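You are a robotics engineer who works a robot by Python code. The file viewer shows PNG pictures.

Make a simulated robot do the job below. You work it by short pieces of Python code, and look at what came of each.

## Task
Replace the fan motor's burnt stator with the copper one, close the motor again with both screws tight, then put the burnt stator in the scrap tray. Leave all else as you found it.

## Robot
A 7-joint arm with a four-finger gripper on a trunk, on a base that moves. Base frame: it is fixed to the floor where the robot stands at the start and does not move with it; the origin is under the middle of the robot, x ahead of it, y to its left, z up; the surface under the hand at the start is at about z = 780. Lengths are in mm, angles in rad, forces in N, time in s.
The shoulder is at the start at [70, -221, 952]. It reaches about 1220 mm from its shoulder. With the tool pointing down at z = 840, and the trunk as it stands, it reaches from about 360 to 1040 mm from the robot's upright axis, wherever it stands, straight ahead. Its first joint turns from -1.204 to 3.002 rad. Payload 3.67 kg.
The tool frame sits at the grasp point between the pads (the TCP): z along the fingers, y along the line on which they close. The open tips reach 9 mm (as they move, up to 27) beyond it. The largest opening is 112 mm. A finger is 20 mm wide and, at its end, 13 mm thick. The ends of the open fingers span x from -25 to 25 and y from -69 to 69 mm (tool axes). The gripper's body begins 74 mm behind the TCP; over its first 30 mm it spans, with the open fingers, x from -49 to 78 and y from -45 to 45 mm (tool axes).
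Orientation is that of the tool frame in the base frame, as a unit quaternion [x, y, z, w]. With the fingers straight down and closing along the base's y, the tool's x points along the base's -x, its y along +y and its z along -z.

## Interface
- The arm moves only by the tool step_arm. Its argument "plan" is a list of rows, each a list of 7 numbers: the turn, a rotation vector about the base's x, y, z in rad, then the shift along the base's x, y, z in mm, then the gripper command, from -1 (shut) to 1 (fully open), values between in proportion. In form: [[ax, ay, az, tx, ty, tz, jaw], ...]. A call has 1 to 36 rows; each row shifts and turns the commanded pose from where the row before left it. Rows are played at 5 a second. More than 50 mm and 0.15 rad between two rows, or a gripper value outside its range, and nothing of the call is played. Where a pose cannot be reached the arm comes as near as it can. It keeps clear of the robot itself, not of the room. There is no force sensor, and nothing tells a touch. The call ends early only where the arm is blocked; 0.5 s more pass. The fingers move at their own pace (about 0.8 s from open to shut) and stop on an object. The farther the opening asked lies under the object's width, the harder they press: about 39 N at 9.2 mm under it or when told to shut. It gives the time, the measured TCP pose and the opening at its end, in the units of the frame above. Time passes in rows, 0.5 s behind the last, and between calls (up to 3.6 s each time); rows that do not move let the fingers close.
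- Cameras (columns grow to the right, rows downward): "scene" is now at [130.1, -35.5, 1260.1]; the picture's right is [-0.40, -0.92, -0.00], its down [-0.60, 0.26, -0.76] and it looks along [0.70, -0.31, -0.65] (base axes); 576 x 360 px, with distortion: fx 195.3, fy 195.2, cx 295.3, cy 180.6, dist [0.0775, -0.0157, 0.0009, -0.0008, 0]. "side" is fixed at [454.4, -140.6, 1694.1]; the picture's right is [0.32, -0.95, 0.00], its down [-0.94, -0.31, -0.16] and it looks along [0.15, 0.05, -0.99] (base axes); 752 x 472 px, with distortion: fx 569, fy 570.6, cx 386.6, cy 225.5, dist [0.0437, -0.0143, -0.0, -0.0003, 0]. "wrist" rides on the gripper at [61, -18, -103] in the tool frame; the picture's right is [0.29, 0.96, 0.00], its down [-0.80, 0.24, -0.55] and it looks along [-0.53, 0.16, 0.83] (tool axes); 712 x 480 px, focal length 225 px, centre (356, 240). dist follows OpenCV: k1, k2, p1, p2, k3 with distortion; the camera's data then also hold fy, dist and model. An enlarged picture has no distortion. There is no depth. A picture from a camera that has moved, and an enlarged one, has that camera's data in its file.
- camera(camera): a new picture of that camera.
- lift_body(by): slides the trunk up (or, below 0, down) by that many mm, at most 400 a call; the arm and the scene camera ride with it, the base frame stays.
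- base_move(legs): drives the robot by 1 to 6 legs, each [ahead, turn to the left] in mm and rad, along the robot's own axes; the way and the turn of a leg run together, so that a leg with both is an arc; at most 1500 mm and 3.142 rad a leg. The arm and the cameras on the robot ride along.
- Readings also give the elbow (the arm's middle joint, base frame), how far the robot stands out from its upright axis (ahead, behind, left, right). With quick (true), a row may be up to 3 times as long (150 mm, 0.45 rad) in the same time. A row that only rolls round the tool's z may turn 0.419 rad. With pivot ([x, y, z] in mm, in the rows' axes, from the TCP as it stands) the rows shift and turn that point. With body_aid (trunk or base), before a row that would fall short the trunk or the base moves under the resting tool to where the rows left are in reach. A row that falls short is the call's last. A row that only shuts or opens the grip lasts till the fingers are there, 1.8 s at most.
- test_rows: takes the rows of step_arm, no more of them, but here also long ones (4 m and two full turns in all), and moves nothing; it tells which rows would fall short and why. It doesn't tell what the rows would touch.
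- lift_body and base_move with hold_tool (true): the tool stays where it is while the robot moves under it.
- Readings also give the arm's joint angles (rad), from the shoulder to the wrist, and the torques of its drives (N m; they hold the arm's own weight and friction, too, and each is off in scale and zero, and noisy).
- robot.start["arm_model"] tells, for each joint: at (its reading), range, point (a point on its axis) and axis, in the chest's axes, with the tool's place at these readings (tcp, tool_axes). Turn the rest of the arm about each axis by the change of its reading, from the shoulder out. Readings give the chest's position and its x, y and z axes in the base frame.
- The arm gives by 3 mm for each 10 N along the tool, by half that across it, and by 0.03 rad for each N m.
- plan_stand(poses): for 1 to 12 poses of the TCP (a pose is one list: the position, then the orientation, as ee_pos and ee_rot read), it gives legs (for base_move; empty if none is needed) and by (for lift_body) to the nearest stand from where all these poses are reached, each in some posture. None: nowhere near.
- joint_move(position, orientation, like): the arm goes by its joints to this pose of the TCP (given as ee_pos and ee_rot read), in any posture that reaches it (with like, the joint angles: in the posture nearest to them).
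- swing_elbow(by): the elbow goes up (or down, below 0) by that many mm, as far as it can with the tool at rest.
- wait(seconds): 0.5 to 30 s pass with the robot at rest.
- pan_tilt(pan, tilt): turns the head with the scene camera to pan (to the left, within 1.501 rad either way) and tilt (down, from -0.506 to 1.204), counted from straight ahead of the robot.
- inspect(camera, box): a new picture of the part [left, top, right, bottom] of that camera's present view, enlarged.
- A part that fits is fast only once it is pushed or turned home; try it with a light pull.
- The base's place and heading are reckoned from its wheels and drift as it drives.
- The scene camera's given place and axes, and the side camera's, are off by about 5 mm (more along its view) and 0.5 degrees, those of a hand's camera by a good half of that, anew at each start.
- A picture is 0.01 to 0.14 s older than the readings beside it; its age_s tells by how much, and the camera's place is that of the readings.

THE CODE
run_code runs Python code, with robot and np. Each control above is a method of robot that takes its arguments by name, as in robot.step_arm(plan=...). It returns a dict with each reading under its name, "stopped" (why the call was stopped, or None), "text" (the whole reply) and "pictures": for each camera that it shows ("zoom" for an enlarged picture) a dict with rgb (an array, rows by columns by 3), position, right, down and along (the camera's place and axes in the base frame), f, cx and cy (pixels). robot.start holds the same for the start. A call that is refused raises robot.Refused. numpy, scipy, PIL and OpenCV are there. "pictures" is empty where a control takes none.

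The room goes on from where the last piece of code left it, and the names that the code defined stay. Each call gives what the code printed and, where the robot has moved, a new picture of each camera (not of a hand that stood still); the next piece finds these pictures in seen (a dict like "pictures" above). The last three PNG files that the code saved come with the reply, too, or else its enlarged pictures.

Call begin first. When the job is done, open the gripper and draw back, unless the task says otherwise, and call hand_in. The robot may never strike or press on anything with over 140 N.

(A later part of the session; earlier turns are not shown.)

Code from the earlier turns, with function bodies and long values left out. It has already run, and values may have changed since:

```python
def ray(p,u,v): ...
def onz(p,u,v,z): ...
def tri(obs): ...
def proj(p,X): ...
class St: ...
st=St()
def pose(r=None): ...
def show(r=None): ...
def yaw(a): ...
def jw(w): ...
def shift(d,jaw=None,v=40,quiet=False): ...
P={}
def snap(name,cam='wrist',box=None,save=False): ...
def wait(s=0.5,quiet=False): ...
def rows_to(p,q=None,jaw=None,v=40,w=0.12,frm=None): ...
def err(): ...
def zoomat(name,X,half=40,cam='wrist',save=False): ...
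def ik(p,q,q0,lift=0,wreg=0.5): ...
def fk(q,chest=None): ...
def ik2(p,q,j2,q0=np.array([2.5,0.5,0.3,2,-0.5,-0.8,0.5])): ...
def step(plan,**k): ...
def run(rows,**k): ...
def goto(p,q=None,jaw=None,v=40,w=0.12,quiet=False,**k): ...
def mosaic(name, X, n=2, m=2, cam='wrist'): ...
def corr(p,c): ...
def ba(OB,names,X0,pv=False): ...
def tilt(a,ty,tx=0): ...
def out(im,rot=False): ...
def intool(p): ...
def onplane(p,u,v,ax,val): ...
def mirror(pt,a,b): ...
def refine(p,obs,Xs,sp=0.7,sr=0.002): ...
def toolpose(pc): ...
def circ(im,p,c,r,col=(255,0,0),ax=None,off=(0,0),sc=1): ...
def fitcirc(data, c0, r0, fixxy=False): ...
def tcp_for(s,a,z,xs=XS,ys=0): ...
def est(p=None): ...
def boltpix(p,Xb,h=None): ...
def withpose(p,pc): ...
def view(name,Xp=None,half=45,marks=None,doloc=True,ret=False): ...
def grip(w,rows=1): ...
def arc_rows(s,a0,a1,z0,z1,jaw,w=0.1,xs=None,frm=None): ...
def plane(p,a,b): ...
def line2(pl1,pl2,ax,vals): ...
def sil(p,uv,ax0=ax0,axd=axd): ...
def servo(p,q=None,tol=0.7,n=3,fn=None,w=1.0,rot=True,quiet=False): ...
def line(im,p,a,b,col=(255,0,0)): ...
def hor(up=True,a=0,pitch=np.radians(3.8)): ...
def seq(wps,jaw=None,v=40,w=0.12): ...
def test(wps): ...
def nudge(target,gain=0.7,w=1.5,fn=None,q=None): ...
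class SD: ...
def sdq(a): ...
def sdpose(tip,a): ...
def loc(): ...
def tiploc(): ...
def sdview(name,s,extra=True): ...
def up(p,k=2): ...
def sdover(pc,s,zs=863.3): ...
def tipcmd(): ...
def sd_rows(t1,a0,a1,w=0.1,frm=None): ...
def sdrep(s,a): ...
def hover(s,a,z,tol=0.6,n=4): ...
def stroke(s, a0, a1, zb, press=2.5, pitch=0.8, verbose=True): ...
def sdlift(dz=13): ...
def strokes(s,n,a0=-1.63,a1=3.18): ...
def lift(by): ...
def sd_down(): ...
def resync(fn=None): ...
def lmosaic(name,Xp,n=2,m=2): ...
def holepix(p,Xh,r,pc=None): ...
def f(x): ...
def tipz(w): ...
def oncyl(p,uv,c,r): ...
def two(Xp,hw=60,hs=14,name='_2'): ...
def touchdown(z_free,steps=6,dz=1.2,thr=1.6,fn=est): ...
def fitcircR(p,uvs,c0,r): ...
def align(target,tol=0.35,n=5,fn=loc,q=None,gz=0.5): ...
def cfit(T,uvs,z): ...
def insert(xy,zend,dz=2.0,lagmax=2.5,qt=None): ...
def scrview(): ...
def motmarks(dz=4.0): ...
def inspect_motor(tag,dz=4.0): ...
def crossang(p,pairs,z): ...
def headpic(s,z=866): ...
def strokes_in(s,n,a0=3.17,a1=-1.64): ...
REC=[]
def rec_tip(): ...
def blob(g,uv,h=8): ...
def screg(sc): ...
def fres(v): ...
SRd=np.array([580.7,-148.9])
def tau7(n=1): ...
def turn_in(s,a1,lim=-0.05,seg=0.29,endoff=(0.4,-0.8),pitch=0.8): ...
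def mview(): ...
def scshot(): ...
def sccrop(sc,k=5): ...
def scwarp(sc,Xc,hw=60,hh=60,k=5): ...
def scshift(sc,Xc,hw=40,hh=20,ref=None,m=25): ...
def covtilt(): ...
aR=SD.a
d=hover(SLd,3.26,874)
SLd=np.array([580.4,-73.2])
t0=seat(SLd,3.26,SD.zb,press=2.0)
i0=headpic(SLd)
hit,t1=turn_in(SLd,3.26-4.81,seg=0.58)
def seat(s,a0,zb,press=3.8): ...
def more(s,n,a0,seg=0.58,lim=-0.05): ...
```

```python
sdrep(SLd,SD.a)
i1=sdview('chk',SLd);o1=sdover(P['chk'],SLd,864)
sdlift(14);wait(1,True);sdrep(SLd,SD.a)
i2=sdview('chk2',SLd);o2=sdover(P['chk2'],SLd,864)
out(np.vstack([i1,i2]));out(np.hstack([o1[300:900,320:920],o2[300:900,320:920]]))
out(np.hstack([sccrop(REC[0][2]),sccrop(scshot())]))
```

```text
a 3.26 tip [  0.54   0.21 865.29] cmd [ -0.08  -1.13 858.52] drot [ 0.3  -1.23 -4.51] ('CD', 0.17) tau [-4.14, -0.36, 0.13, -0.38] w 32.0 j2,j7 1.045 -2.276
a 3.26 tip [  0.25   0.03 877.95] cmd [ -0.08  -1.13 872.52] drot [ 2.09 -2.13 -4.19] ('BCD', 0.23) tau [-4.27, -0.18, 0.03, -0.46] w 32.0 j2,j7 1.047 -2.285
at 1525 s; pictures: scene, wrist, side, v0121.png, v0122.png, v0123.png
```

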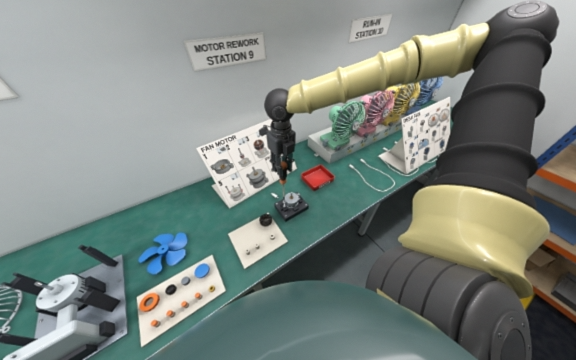

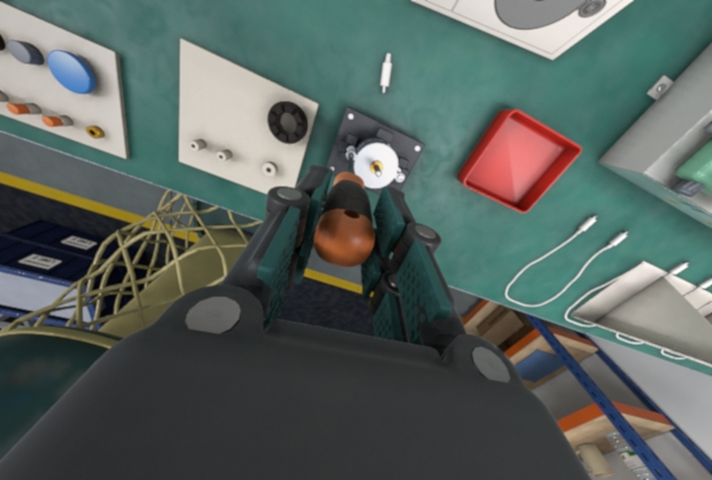

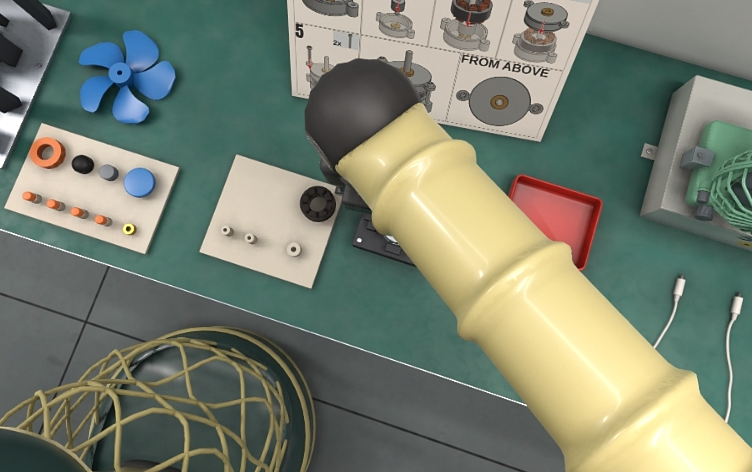

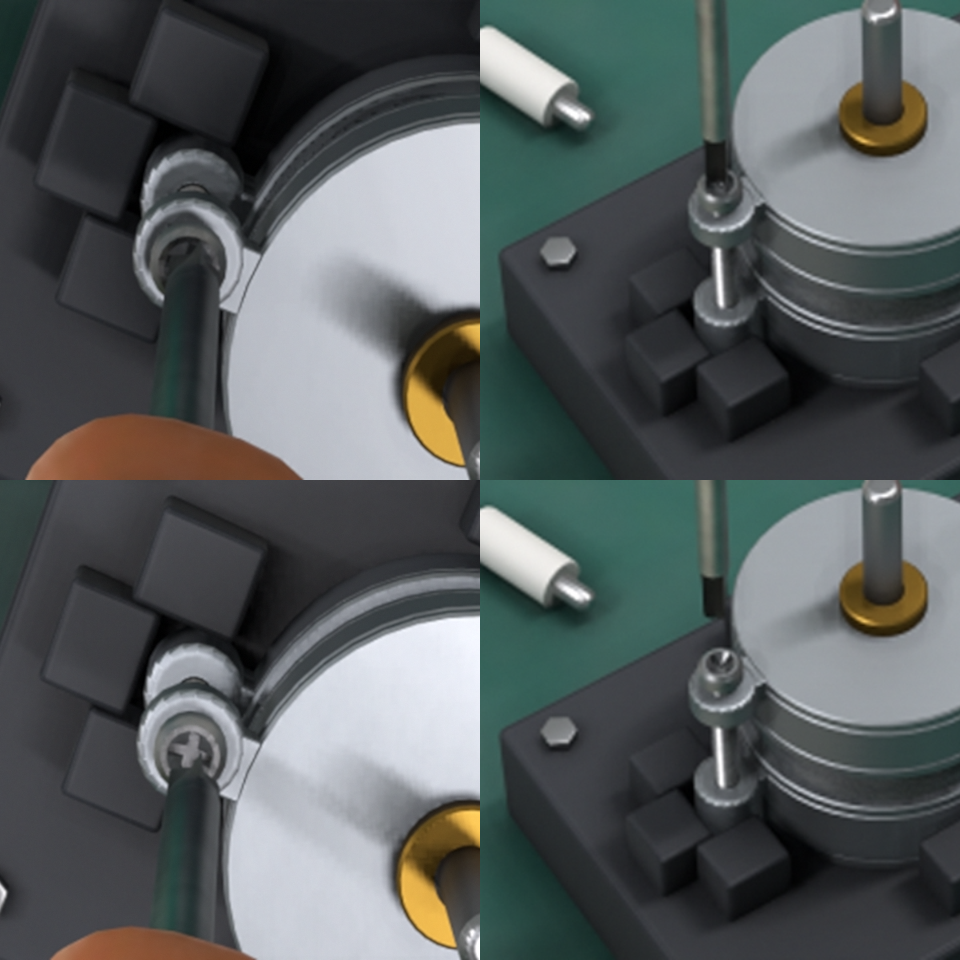

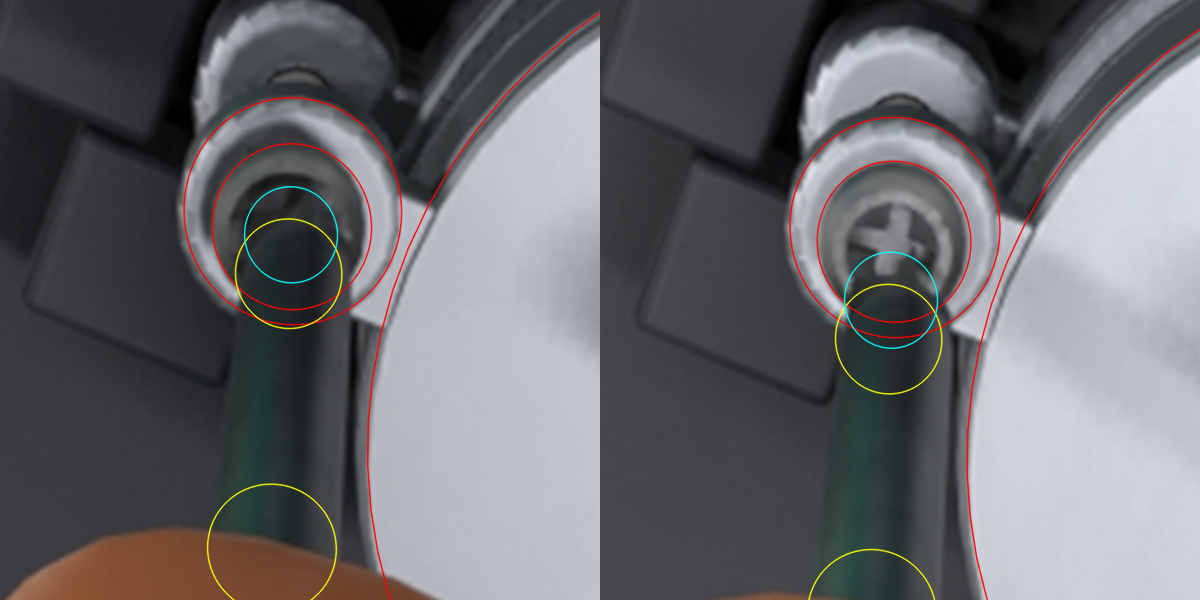

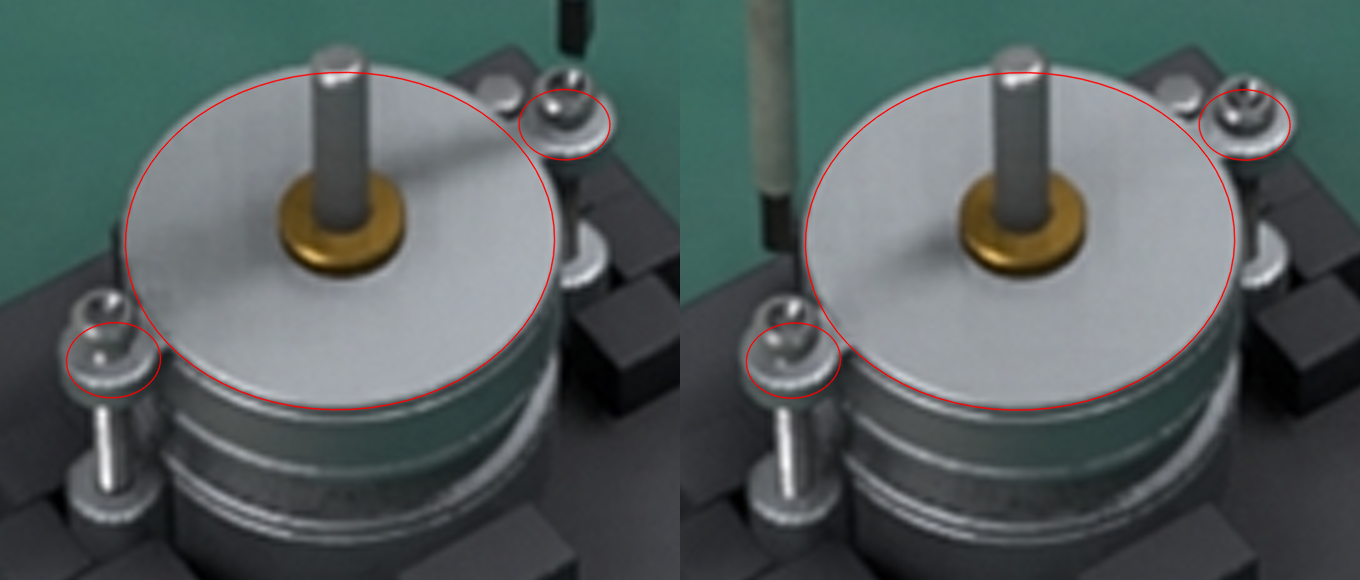

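```python
def seat(s,a0,zb,press=3.5):
    d=hover(s,a0,zb+8)
    assert np.linalg.norm(d[:2])<1.3,d
    c0=tipcmd()[2]
    shift([0,0,-8-press+d[2]],v=1.8,quiet=True);t0,_=tiploc()
    print('hover',d,'free off %.1f'%(zb+8-d[2]-c0),'seat',t0-np.r_[s,0],'cmd',tipcmd()-np.r_[s,0],st.k)
    if np.linalg.norm(t0[:2]-s)>2.0 or t0[2]>zb+2.2: raise RuntimeError(f'not seated {t0}')
    return t0
SD.zb=861.5
t0=seat(SLd,3.26,SD.zb);i0=headpic(SLd)
hit,t1=turn_in(SLd,3.26-4.81,seg=0.58)
SD.zb=(t0[2]-0.6+t1[2])/2
out(np.hstack([i0,headpic(SLd)]));print(SD.zb)
print(st.last['text'])
```

```text
hover [ 0.04 -0.06  0.49] free off 4.8 seat [ -0.79   0.38 862.23] cmd [ -0.13  -1.26 853.17] ('CD', 0.15)
  tau [-0.42, -0.37, -0.43, -0.52, -0.58, -0.43, -0.31, -0.39, -0.44] a -1.55 end [  0.25   1.01 862.18] cmdz 852.6 ('BC', 0.14) w 32.0 
861.9033099997619
t: 1541.2
ee_pos: [579.7, -73.6, 1055.6]
ee_rot: [0.7, 0.714, 0.013, -0.011]
gripper_width: 32.0
joint angles: [2.625, 0.712, 0.244, 2.197, -1.08, -0.822, 2.335]
joint torques: [26.91, -21.08, 7.04, -5.81, -0.1, -0.13, -0.44]
elbow: [299.7, -322.8, 1583.6]
joints allow a turn about the tool's z of: [2.269, -5.411]
trunk travel left (down, up): [-700.0, 140.0]
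robot x, y, heading: [-7.4, 226.9, 0.016]
stands out: [652.0, 280.0, 300.0, 651.0]
chest position: [-8.4, 225.6, 1253.1]
chest axes: [[0.9999, 0.0149, 0.0004], [-0.0149, 0.9999, 0.0004], [-0.0004, -0.0004, 1.0]]
head pan, tilt: [-0.6, 0.799]
at 1541 s; pictures: scene, wrist, side, v0124.png
```

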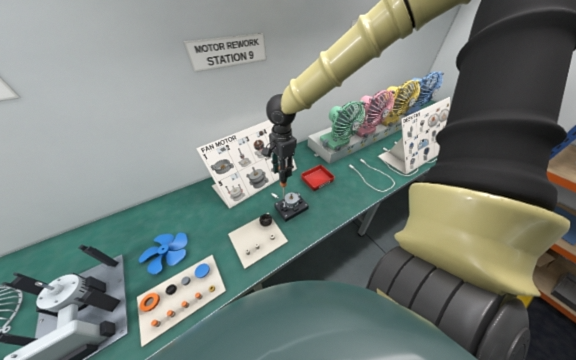

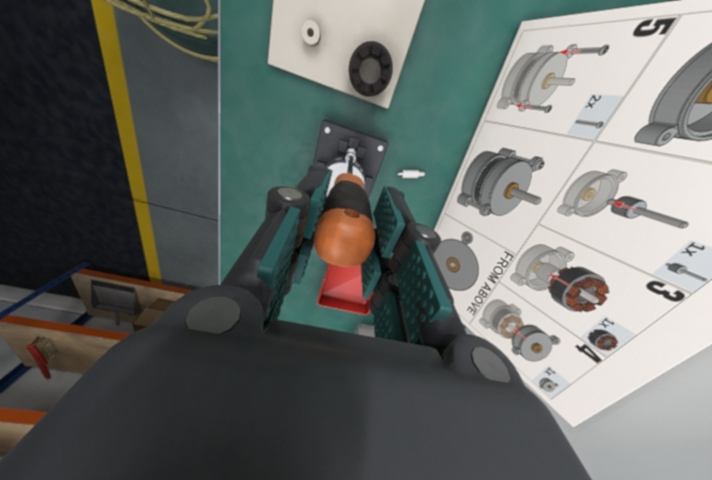

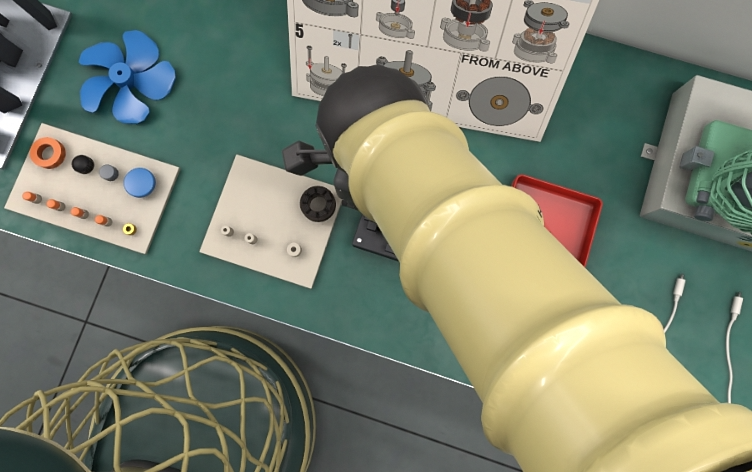

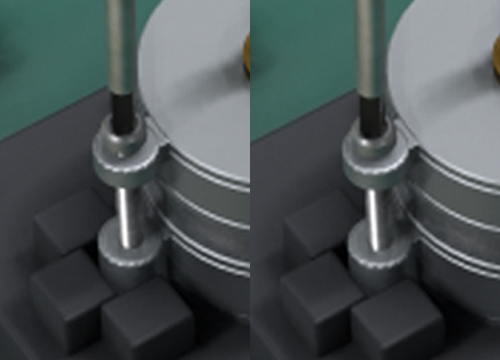

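```python
def trq(n=3):
    return np.mean([robot.wait(seconds=0.5)['joint torques'] for i in range(n)],0)
def rep():
    T=trq();t,_=tiploc();e,q=est()[:2];print('cmd %.1f loc %.1f est %.1f'%(tipcmd()[2],t[2],(e+q.apply(SD.tip))[2]),T)
rep()
for i in range(2):
    shift([0,0,-1.5],v=1,quiet=True);rep()
for i in range(6):
    shift([0,0,2],v=1,quiet=True);rep()
```

```text
cmd 852.6 loc 861.3 est 861.2 [ 27.6  -21.43   6.48  -5.92  -0.12  -0.01  -0.34]
cmd 851.1 loc 862.1 est 862.2 [ 25.22 -21.08   5.82  -5.48  -0.17   0.04  -0.38]
cmd 849.6 loc 861.2 est 861.2 [ 24.55 -20.89   5.39  -5.07  -0.19   0.18  -0.41]
cmd 851.6 loc 861.1 est 861.1 [ 26.69 -21.01   6.77  -5.84  -0.17   0.21  -0.37]
cmd 853.6 loc 861.4 est 861.5 [ 28.15 -21.28   6.94  -5.7    0.04  -0.03  -0.34]
cmd 855.6 loc 861.7 est 861.8 [ 29.64 -21.45   7.89  -6.71  -0.07   0.18  -0.45]
cmd 857.6 loc 862.9 est 863.0 [ 30.76 -21.95   8.3   -7.8   -0.16   0.14  -0.34]
cmd 859.6 loc 865.4 est 865.4 [ 30.6  -22.51   7.8   -7.1   -0.2    0.13  -0.36]
cmd 861.6 loc 867.6 est 867.8 [ 30.79 -22.48   8.16  -7.49  -0.16   0.03  -0.39]
at 1560 s; pictures: scene, wrist, side, 4714_zoom.png, 4716_zoom.png, 4718_zoom.png
```

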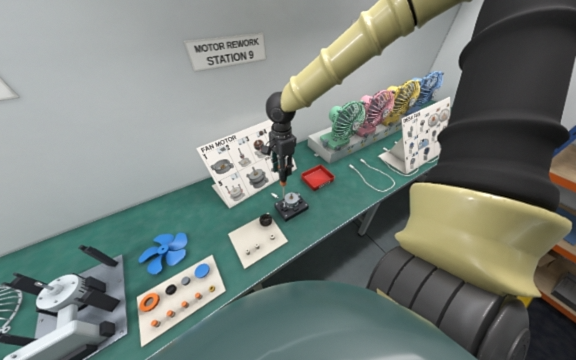

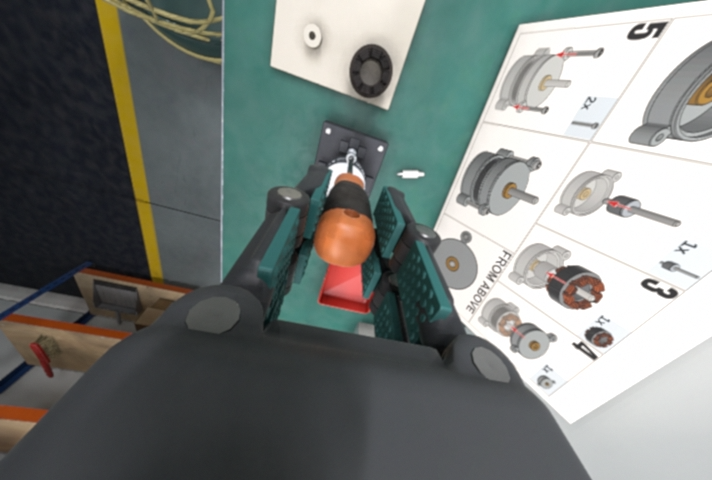

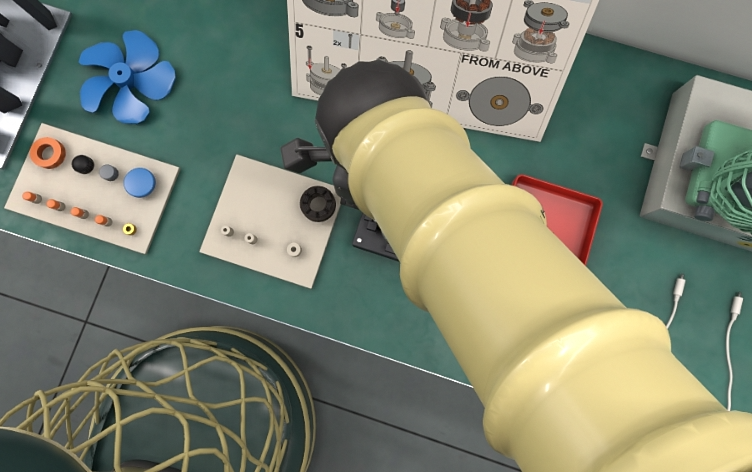

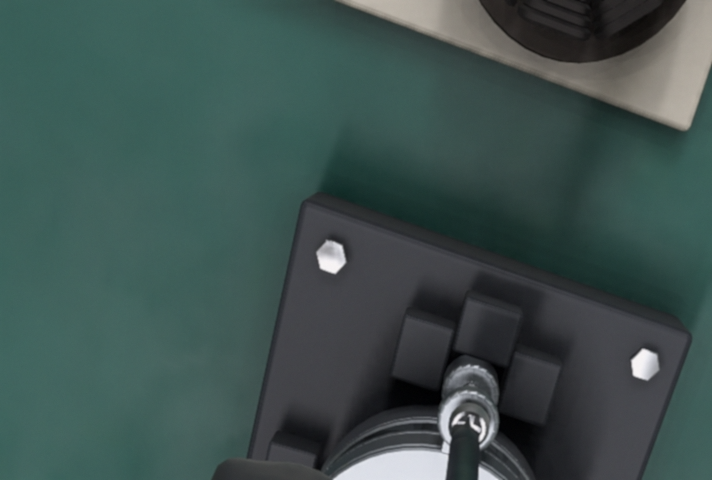

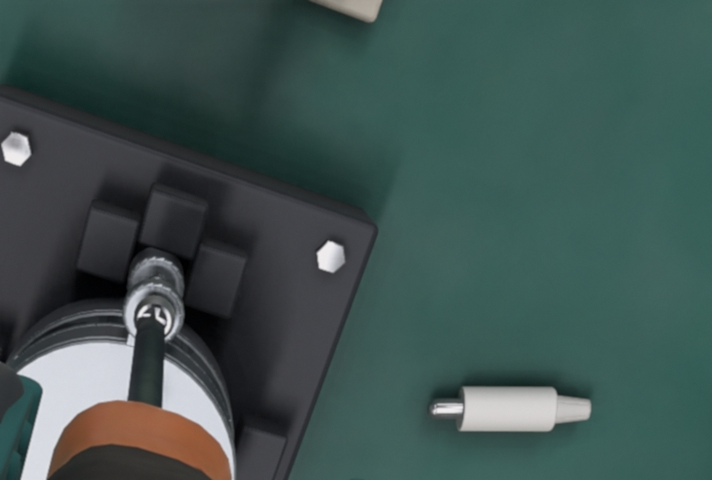

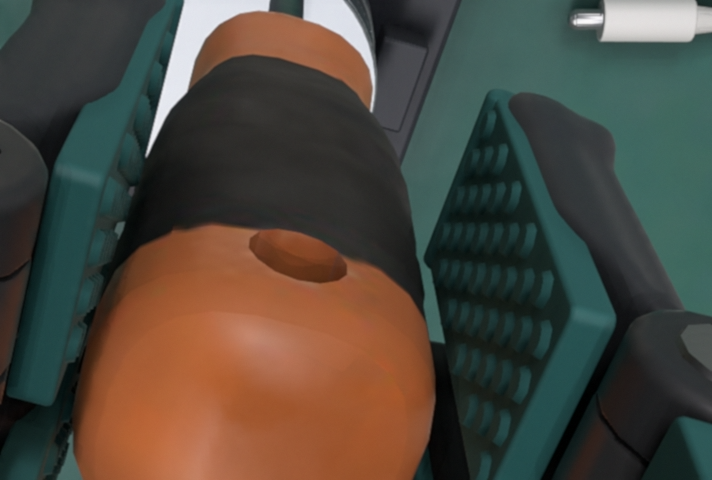

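```python
SD.zb=861.3
shift([0,0,-6],v=1.5,quiet=True) if False else None
sdlift(4)
t0=seat(SLd,3.26,SD.zb);hit,t1=turn_in(SLd,3.26-4.81,seg=0.58);i0=headpic(SLd)
SD.zb=860.7
if not hit:
    sdlift(12);t0=seat(SLd,3.26,SD.zb);hit,t1=turn_in(SLd,3.26-4.81,seg=0.29,lim=-0.1)
out(np.hstack([i0,headpic(SLd)]));rep();print(covtilt())
out(np.hstack([sccrop(REC[0][2]),sccrop(scshot())]))
```

```text
hover [-0.4  -0.3   0.25] free off 5.2 seat [  0.81   0.95 861.58] cmd [ -0.12  -0.29 852.59] ('CD', 0.16)
  tau [-0.36, -0.55, -0.32, -0.41, -0.45, -0.34, -0.31, -0.41, -0.39] a -1.55 end [  0.02   0.8  861.42] cmdz 852.0 ('BC', 0.13) w 32.0 
hover [ 0.41 -0.22  0.31] free off 6.2 seat [  0.09   0.87 861.18] cmd [ -0.01  -0.16 851.04] ('CD', 0.16)
  tau [-0.45, -0.38, -0.41, -0.51, -0.42, -0.45, -0.41, -0.35, -0.44, -0.29, -0.42, -0.48, -0.4, -0.31, -0.41, -0.47, -0.31] a -1.55 end [ -0.14   0.14 860.4 ] cmdz 850.4 ('BC', 0.09) w 32.0 
cmd 850.4 loc 860.8 est 860.9 [ 27.17 -23.71   7.18  -5.99  -0.3   -0.16  -0.36]
{'L': (1, 3, 0.99), 'B': (0, 1, 0.99), 'R': (-1, 0, 0.94)}
at 1612 s; pictures: scene, wrist, side, v0125.png, v0126.png
```

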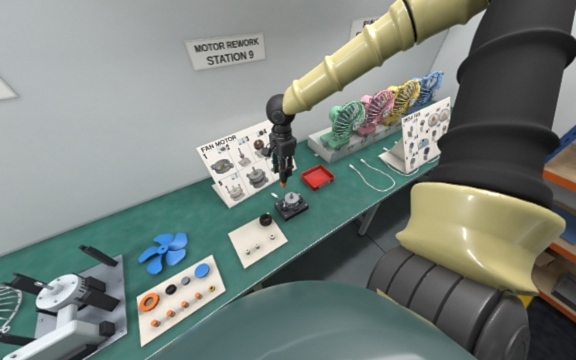

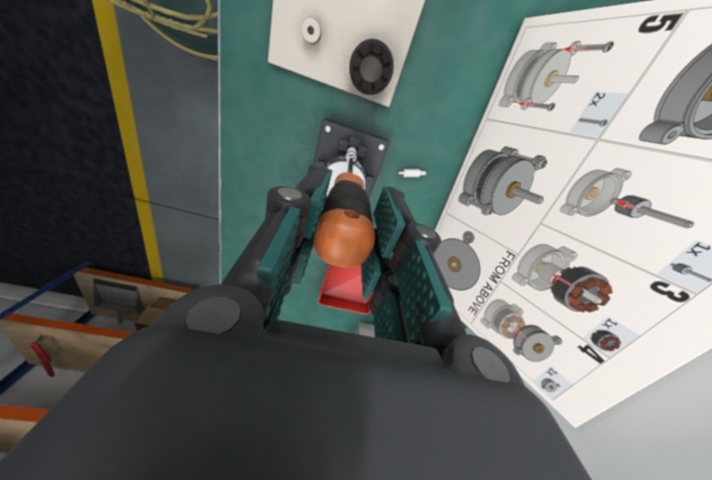

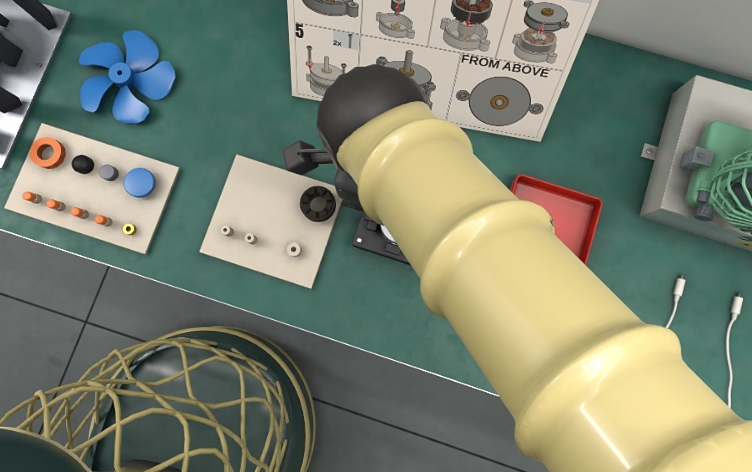

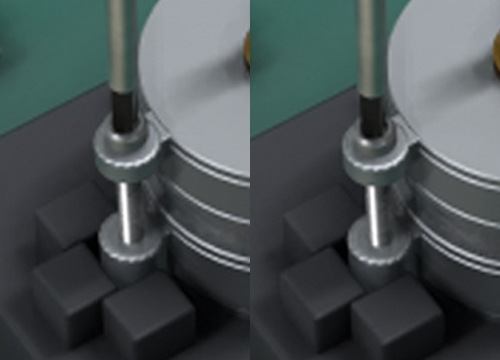

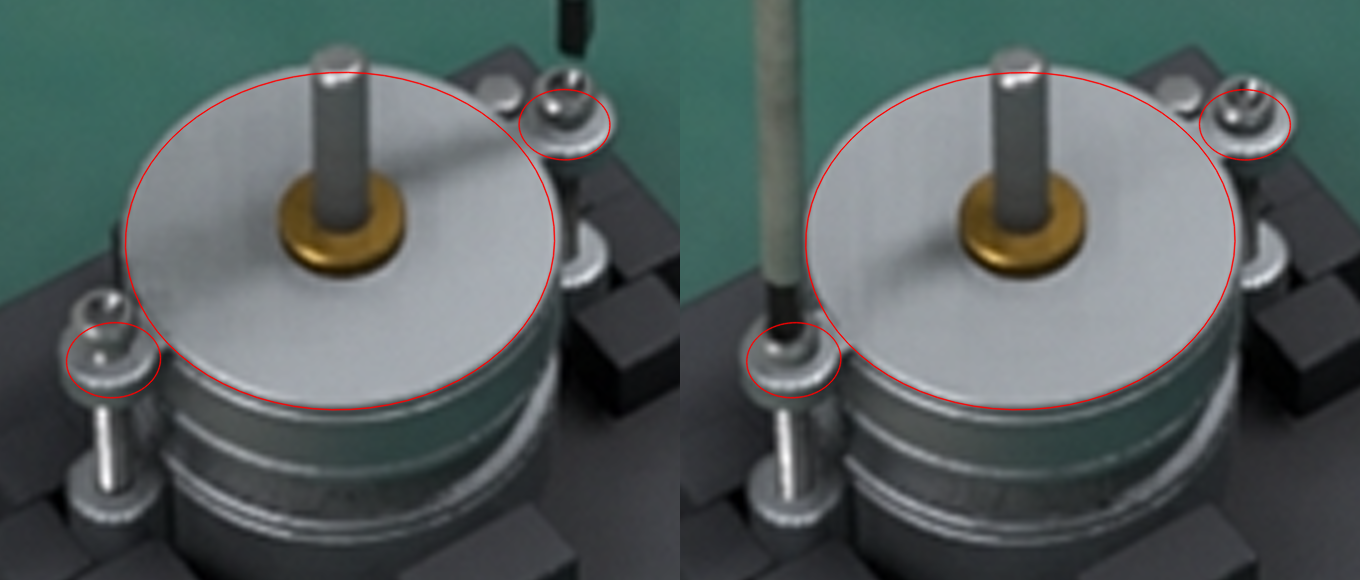

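```python
SD.zb=860.0
sdlift(12);t0=seat(SLd,3.26,SD.zb,press=4.2);i0=headpic(SLd);rep()
hit,t1=turn_in(SLd,3.26-4.81,seg=0.146,lim=-0.17)
out(np.hstack([i0,headpic(SLd)]));rep();print(covtilt());sdrep(SLd,SD.a)
out(np.hstack([sccrop(REC[0][2]),sccrop(scshot())]))
```

```text
hover [ 0.25  0.29 -0.52] free off 6.8 seat [ -0.63   0.65 860.42] cmd [  0.28  -0.32 849.03] ('CD', 0.14)
cmd 849.0 loc 860.4 est 860.7 [ 25.97 -21.33   8.78  -3.35  -0.38   0.38  -0.41]
  tau [-0.42, -0.43, -0.4, -0.45, -0.47, -0.42, -0.26, -0.4, -0.42, -0.35, -0.48, -0.43, -0.39, -0.36, -0.35, -0.4, -0.45, -0.45, -0.31, -0.33, -0.34, -0.5, -0.49, -0.34, -0.35, -0.42, -0.29, -0.31, -0.48, -0.42, -0.38, -0.31, -0.38] a -1.55 end [  0.22   0.2  859.25] cmdz 848.4 ('BC', 0.05) w 32.0 
cmd 848.4 loc 859.3 est 859.3 [ 25.76 -23.39   7.29  -5.6   -0.25   0.14  -0.36]
{'L': (0, 1, 0.99), 'B': (0, 0, 0.99), 'R': (-1, -1, 0.94)}
a -1.55 tip [  0.28   0.19 859.29] cmd [  0.4   -0.8  848.42] drot [ 6.5  -4.51  0.09] ('BC', 0.08) tau [-5.46, -0.06, 0.17, -0.38] w 32.0 j2,j7 0.841 2.405
at 1648 s; pictures: scene, wrist, side, v0127.png, v0128.png
```

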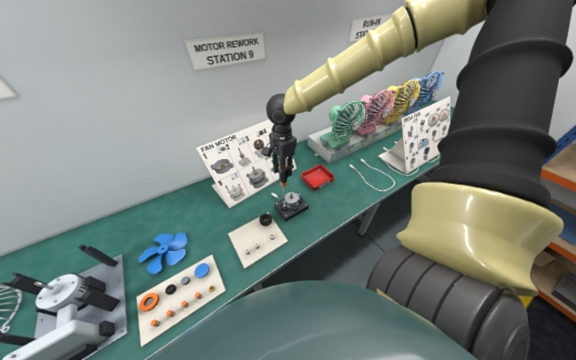

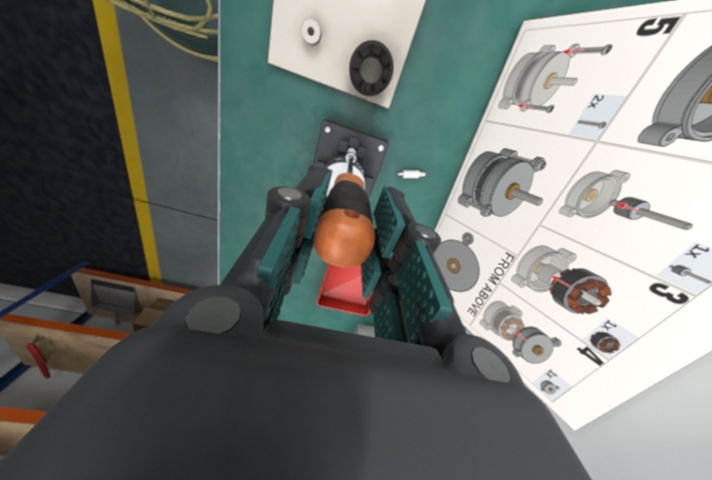

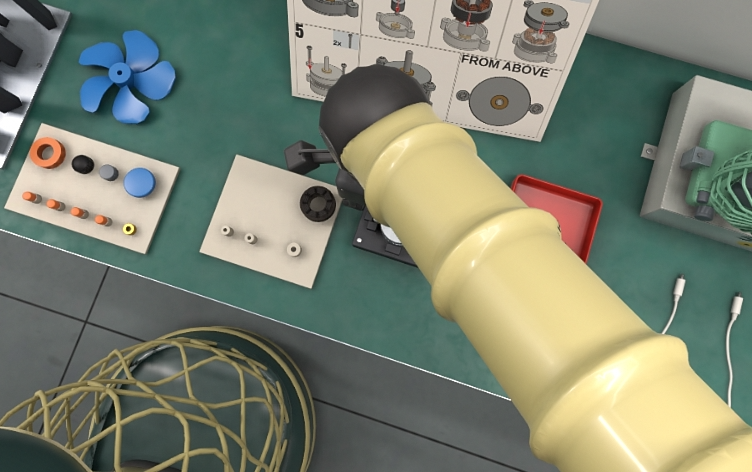

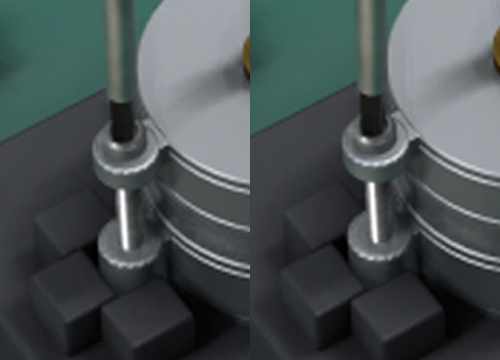

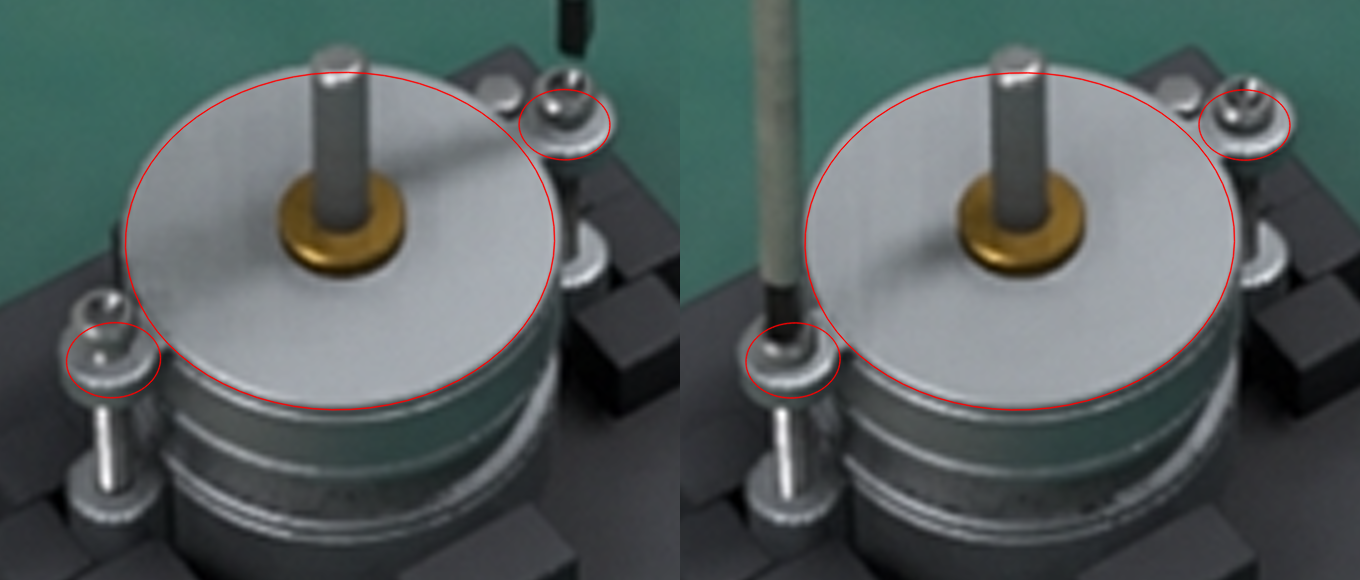

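```python
SD.zb=859.4
sdlift(13);t0=seat(SLd,3.26,SD.zb,press=4.2);i0=headpic(SLd);rep()
hit,t1=turn_in(SLd,3.26-4.81,seg=0.146,lim=-0.17)
out(np.hstack([i0,headpic(SLd)]));rep();print(covtilt());sdrep(SLd,SD.a)
out(np.hstack([sccrop(REC[0][2]),sccrop(scshot())]))
```

```text
hover [-0.13 -0.23 -0.42] free off 8.3 seat [  0.52   0.72 859.88] cmd [  1.38  -0.85 846.89] ('CD', 0.15)
cmd 846.9 loc 859.9 est 860.1 [ 24.48 -21.11   8.28  -3.22  -0.32   0.03  -0.43]
  tau [-0.49, -0.49, -0.53, -0.51, -0.5, -0.47, -0.29, -0.45, -0.43, -0.34, -0.29, -0.33, -0.37, -0.45, -0.32, -0.3, -0.54, -0.43, -0.33, -0.3, -0.36, -0.43, -0.29, -0.44, -0.43, -0.43, -0.43, -0.51, -0.35, -0.42, -0.42, -0.53, -0.36] a -1.55 end [  0.34   1.64 859.77] cmdz 846.3 ('BC', 0.14) w 32.0 
cmd 846.3 loc 859.7 est 859.8 [ 24.94 -22.69   6.83  -3.61   0.08   0.02  -0.35]
{'L': (-1, 3, 0.99), 'B': (-3, 1, 0.99), 'R': (-2, -1, 0.94)}
a -1.55 tip [  0.32   1.71 859.75] cmd [  0.4   -0.8  846.28] drot [ 7.03 -6.72  5.65] ('BC', 0.13) tau [-3.89, 0.11, 0.01, -0.36] w 32.0 j2,j7 0.885 2.431
at 1689 s; pictures: scene, wrist, side, v0129.png, v0130.png
```

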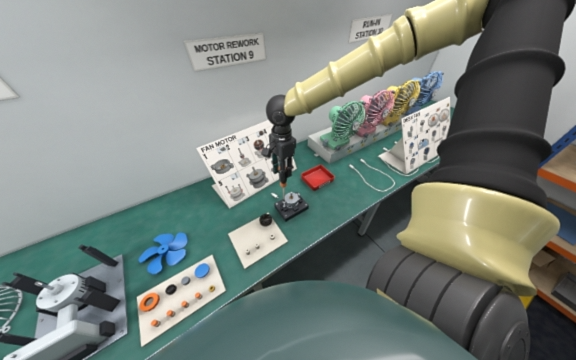

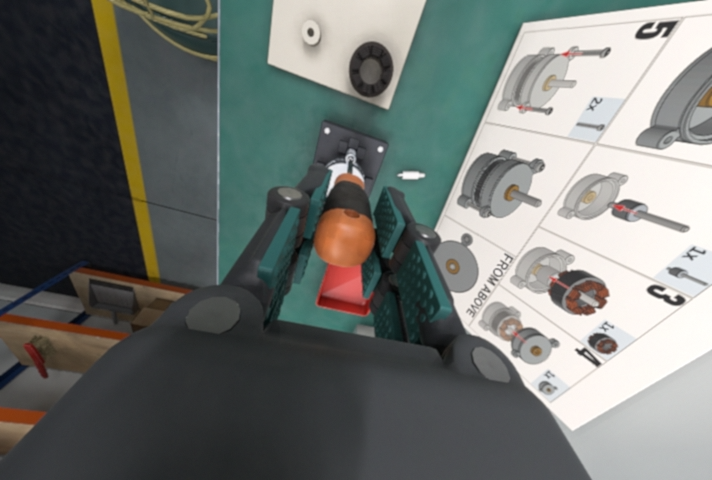

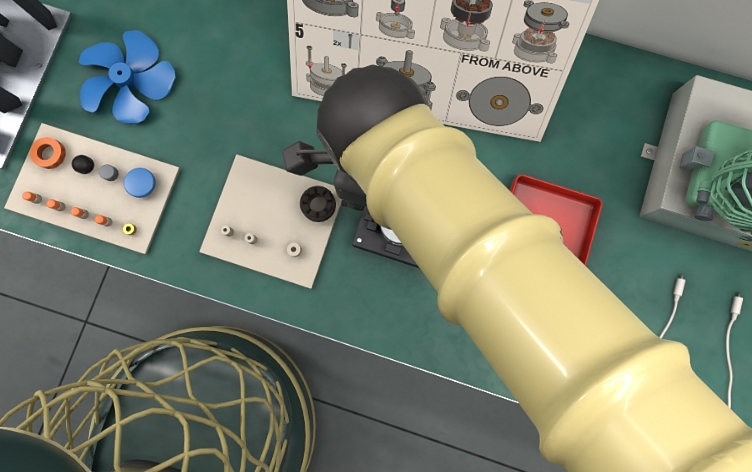

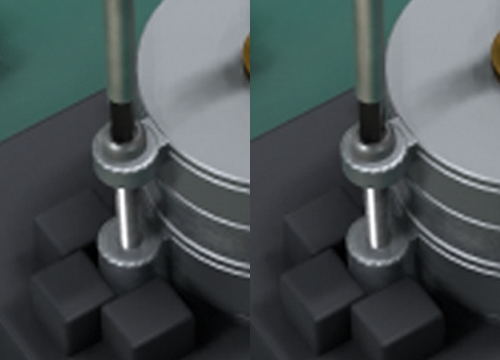

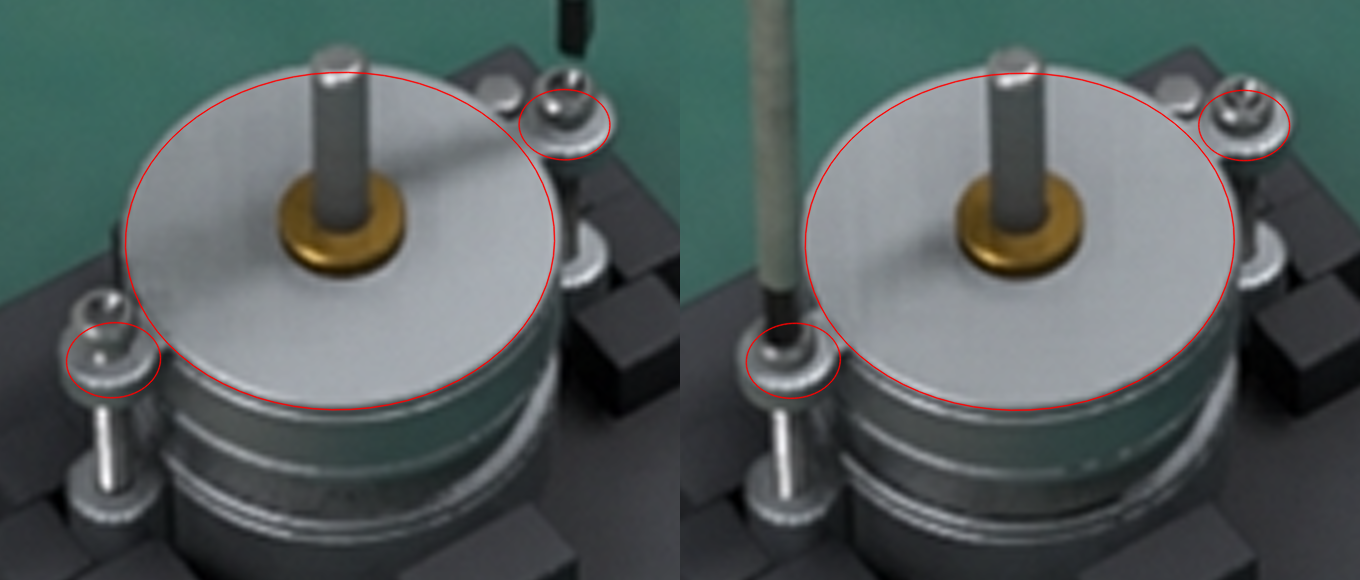

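```python
i1=sdview('chk',SLd)
sdlift(20);wait(1,True);sdrep(SLd,SD.a)
i2=sdview('chk2',SLd);o2=sdover(P['chk2'],SLd,860)
out(np.vstack([i1,i2]))
def headz(s):
    sc=zoomat('_s',np.r_[s,862],10,'scene');u=up(sc,4);c=proj(u,np.r_[s,862]).astype(int)+[-10,-110]
    return u['rgb'][c[1]-250:c[1]+350,c[0]-250:c[0]+250]
out(np.hstack([headz(SLd),headz(SRd)]))
out(np.hstack([sccrop(REC[0][2]),sccrop(scshot())]))
```

```text
a -1.55 tip [ -1.02   1.44 875.16] cmd [  0.4   -0.8  866.28] drot [ 8.62 -0.23  4.21] ('BC', 0.13) tau [-6.7, -0.04, -0.05, -0.4] w 32.0 j2,j7 0.885 2.412
at 1692 s; pictures: scene, wrist, side, v0131.png, v0132.png, v0133.png
```

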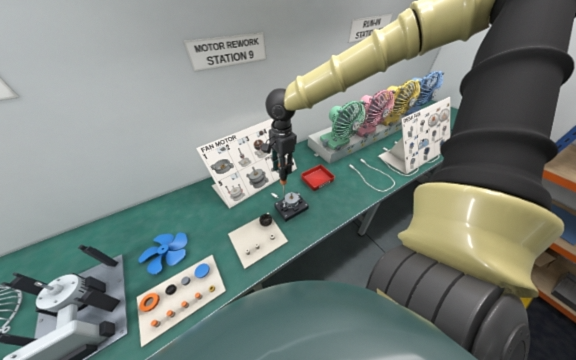

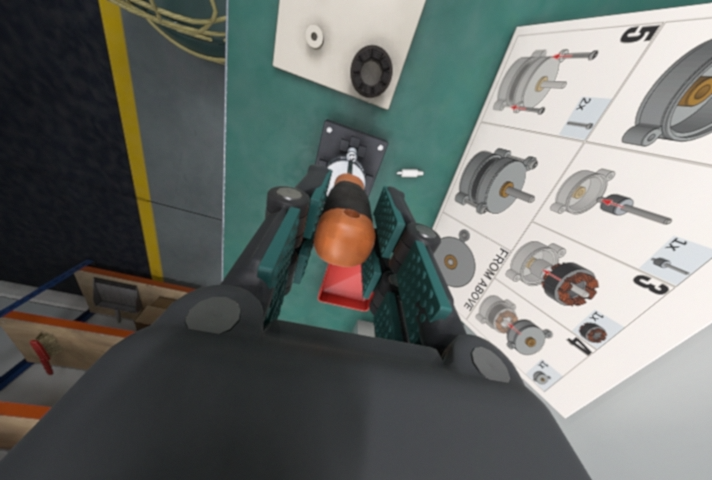

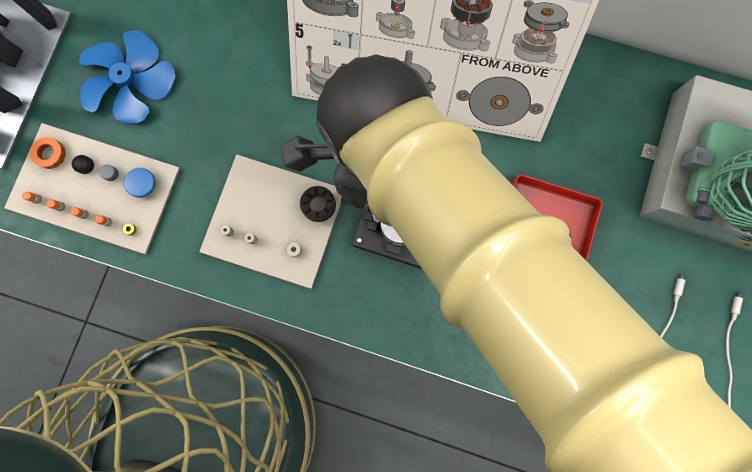

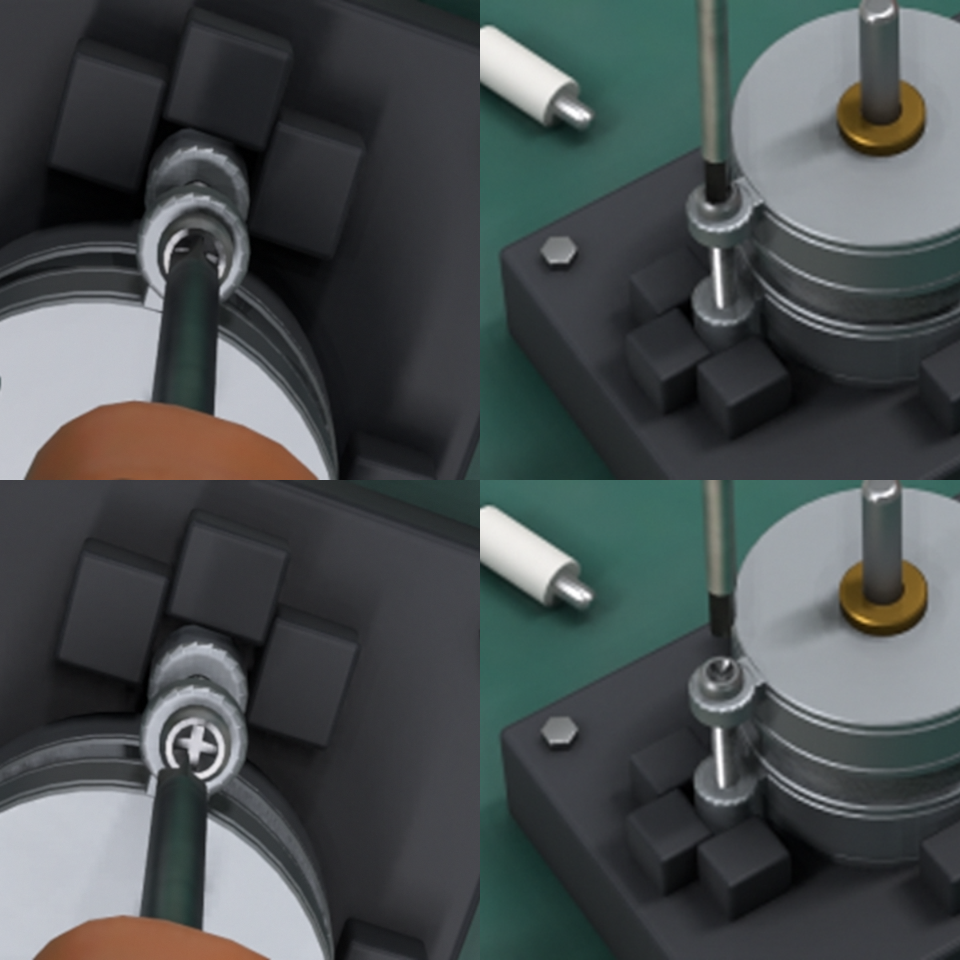

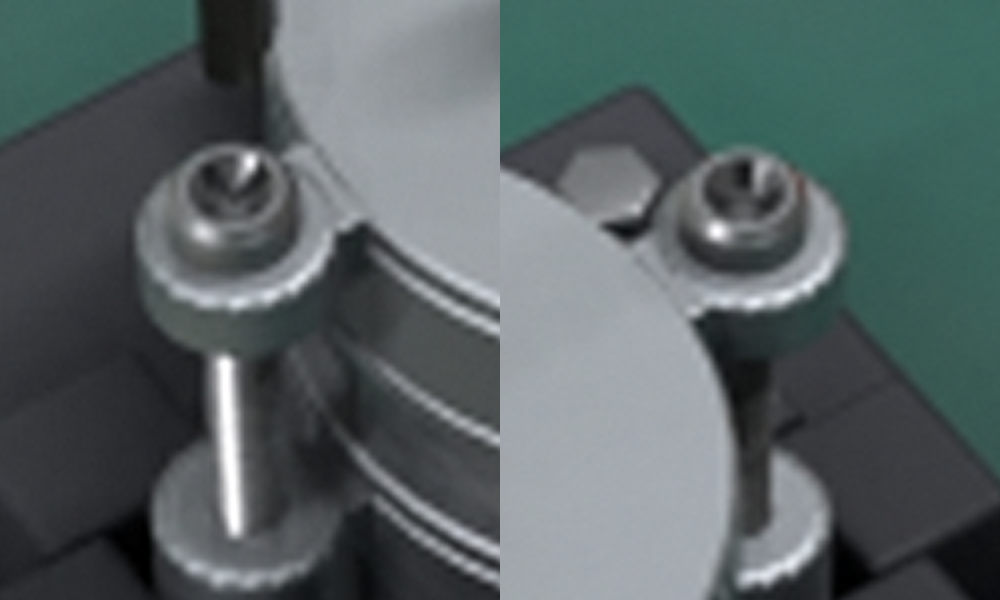

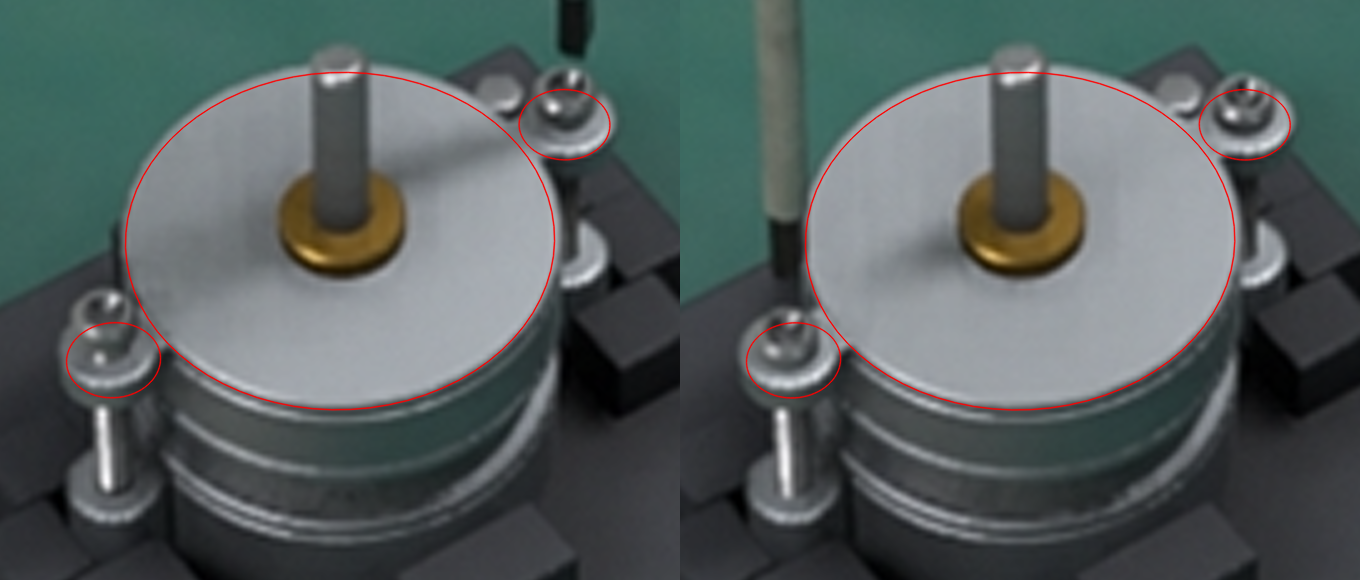

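```python
SD.zb=859.3
t0=seat(SLd,3.26,SD.zb,press=4.0);i0=headpic(SLd);rep()
hit,t1=turn_in(SLd,3.26-4.81,seg=0.146,lim=-0.17,endoff=(0.6,-1.5))
out(np.hstack([i0,headpic(SLd)]));rep();print(covtilt());sdrep(SLd,SD.a)
out(np.hstack([sccrop(REC[0][2]),sccrop(scshot())]))
```

```text
hover [ 0.2  -0.13  0.12] free off 8.4 seat [ -1.34   0.99 861.38] cmd [  0.18  -0.34 846.9 ] ('CD', 0.12)
cmd 846.9 loc 861.4 est 861.6 [ 23.97 -20.49   7.68  -3.2   -0.47   0.25  -0.34]
  tau [-0.5, -0.32, -0.55, -0.56, -0.37, -0.45, -0.39, -0.37, -0.46, -0.36, -0.37, -0.28, -0.44, -0.33, -0.36, -0.29, -0.37, -0.26, -0.37, -0.41, -0.26, -0.28, -0.44, -0.33, -0.28, -0.32, -0.25, -0.23, -0.21, -0.22, -0.15] a -1.26 end [  0.52   0.44 859.24] cmdz 846.3 ('BC', 0.12) w 32.0 HIT
cmd 846.3 loc 859.3 est 859.3 [ 25.24 -23.25   7.39  -4.01  -0.22  -0.19  -0.2 ]
{'L': (0, 7, 0.98), 'B': (0, 3, 0.99), 'R': (-2, -1, 0.94)}
a -1.26 tip [  0.6    0.23 859.25] cmd [  0.57  -1.43 846.33] drot [ 5.56 -5.51  6.52] ('BC', 0.13) tau [-3.96, -0.4, 0.0, -0.13] w 32.0 j2,j7 0.944 2.157
at 1730 s; pictures: scene, wrist, side, v0134.png, v0135.png
```

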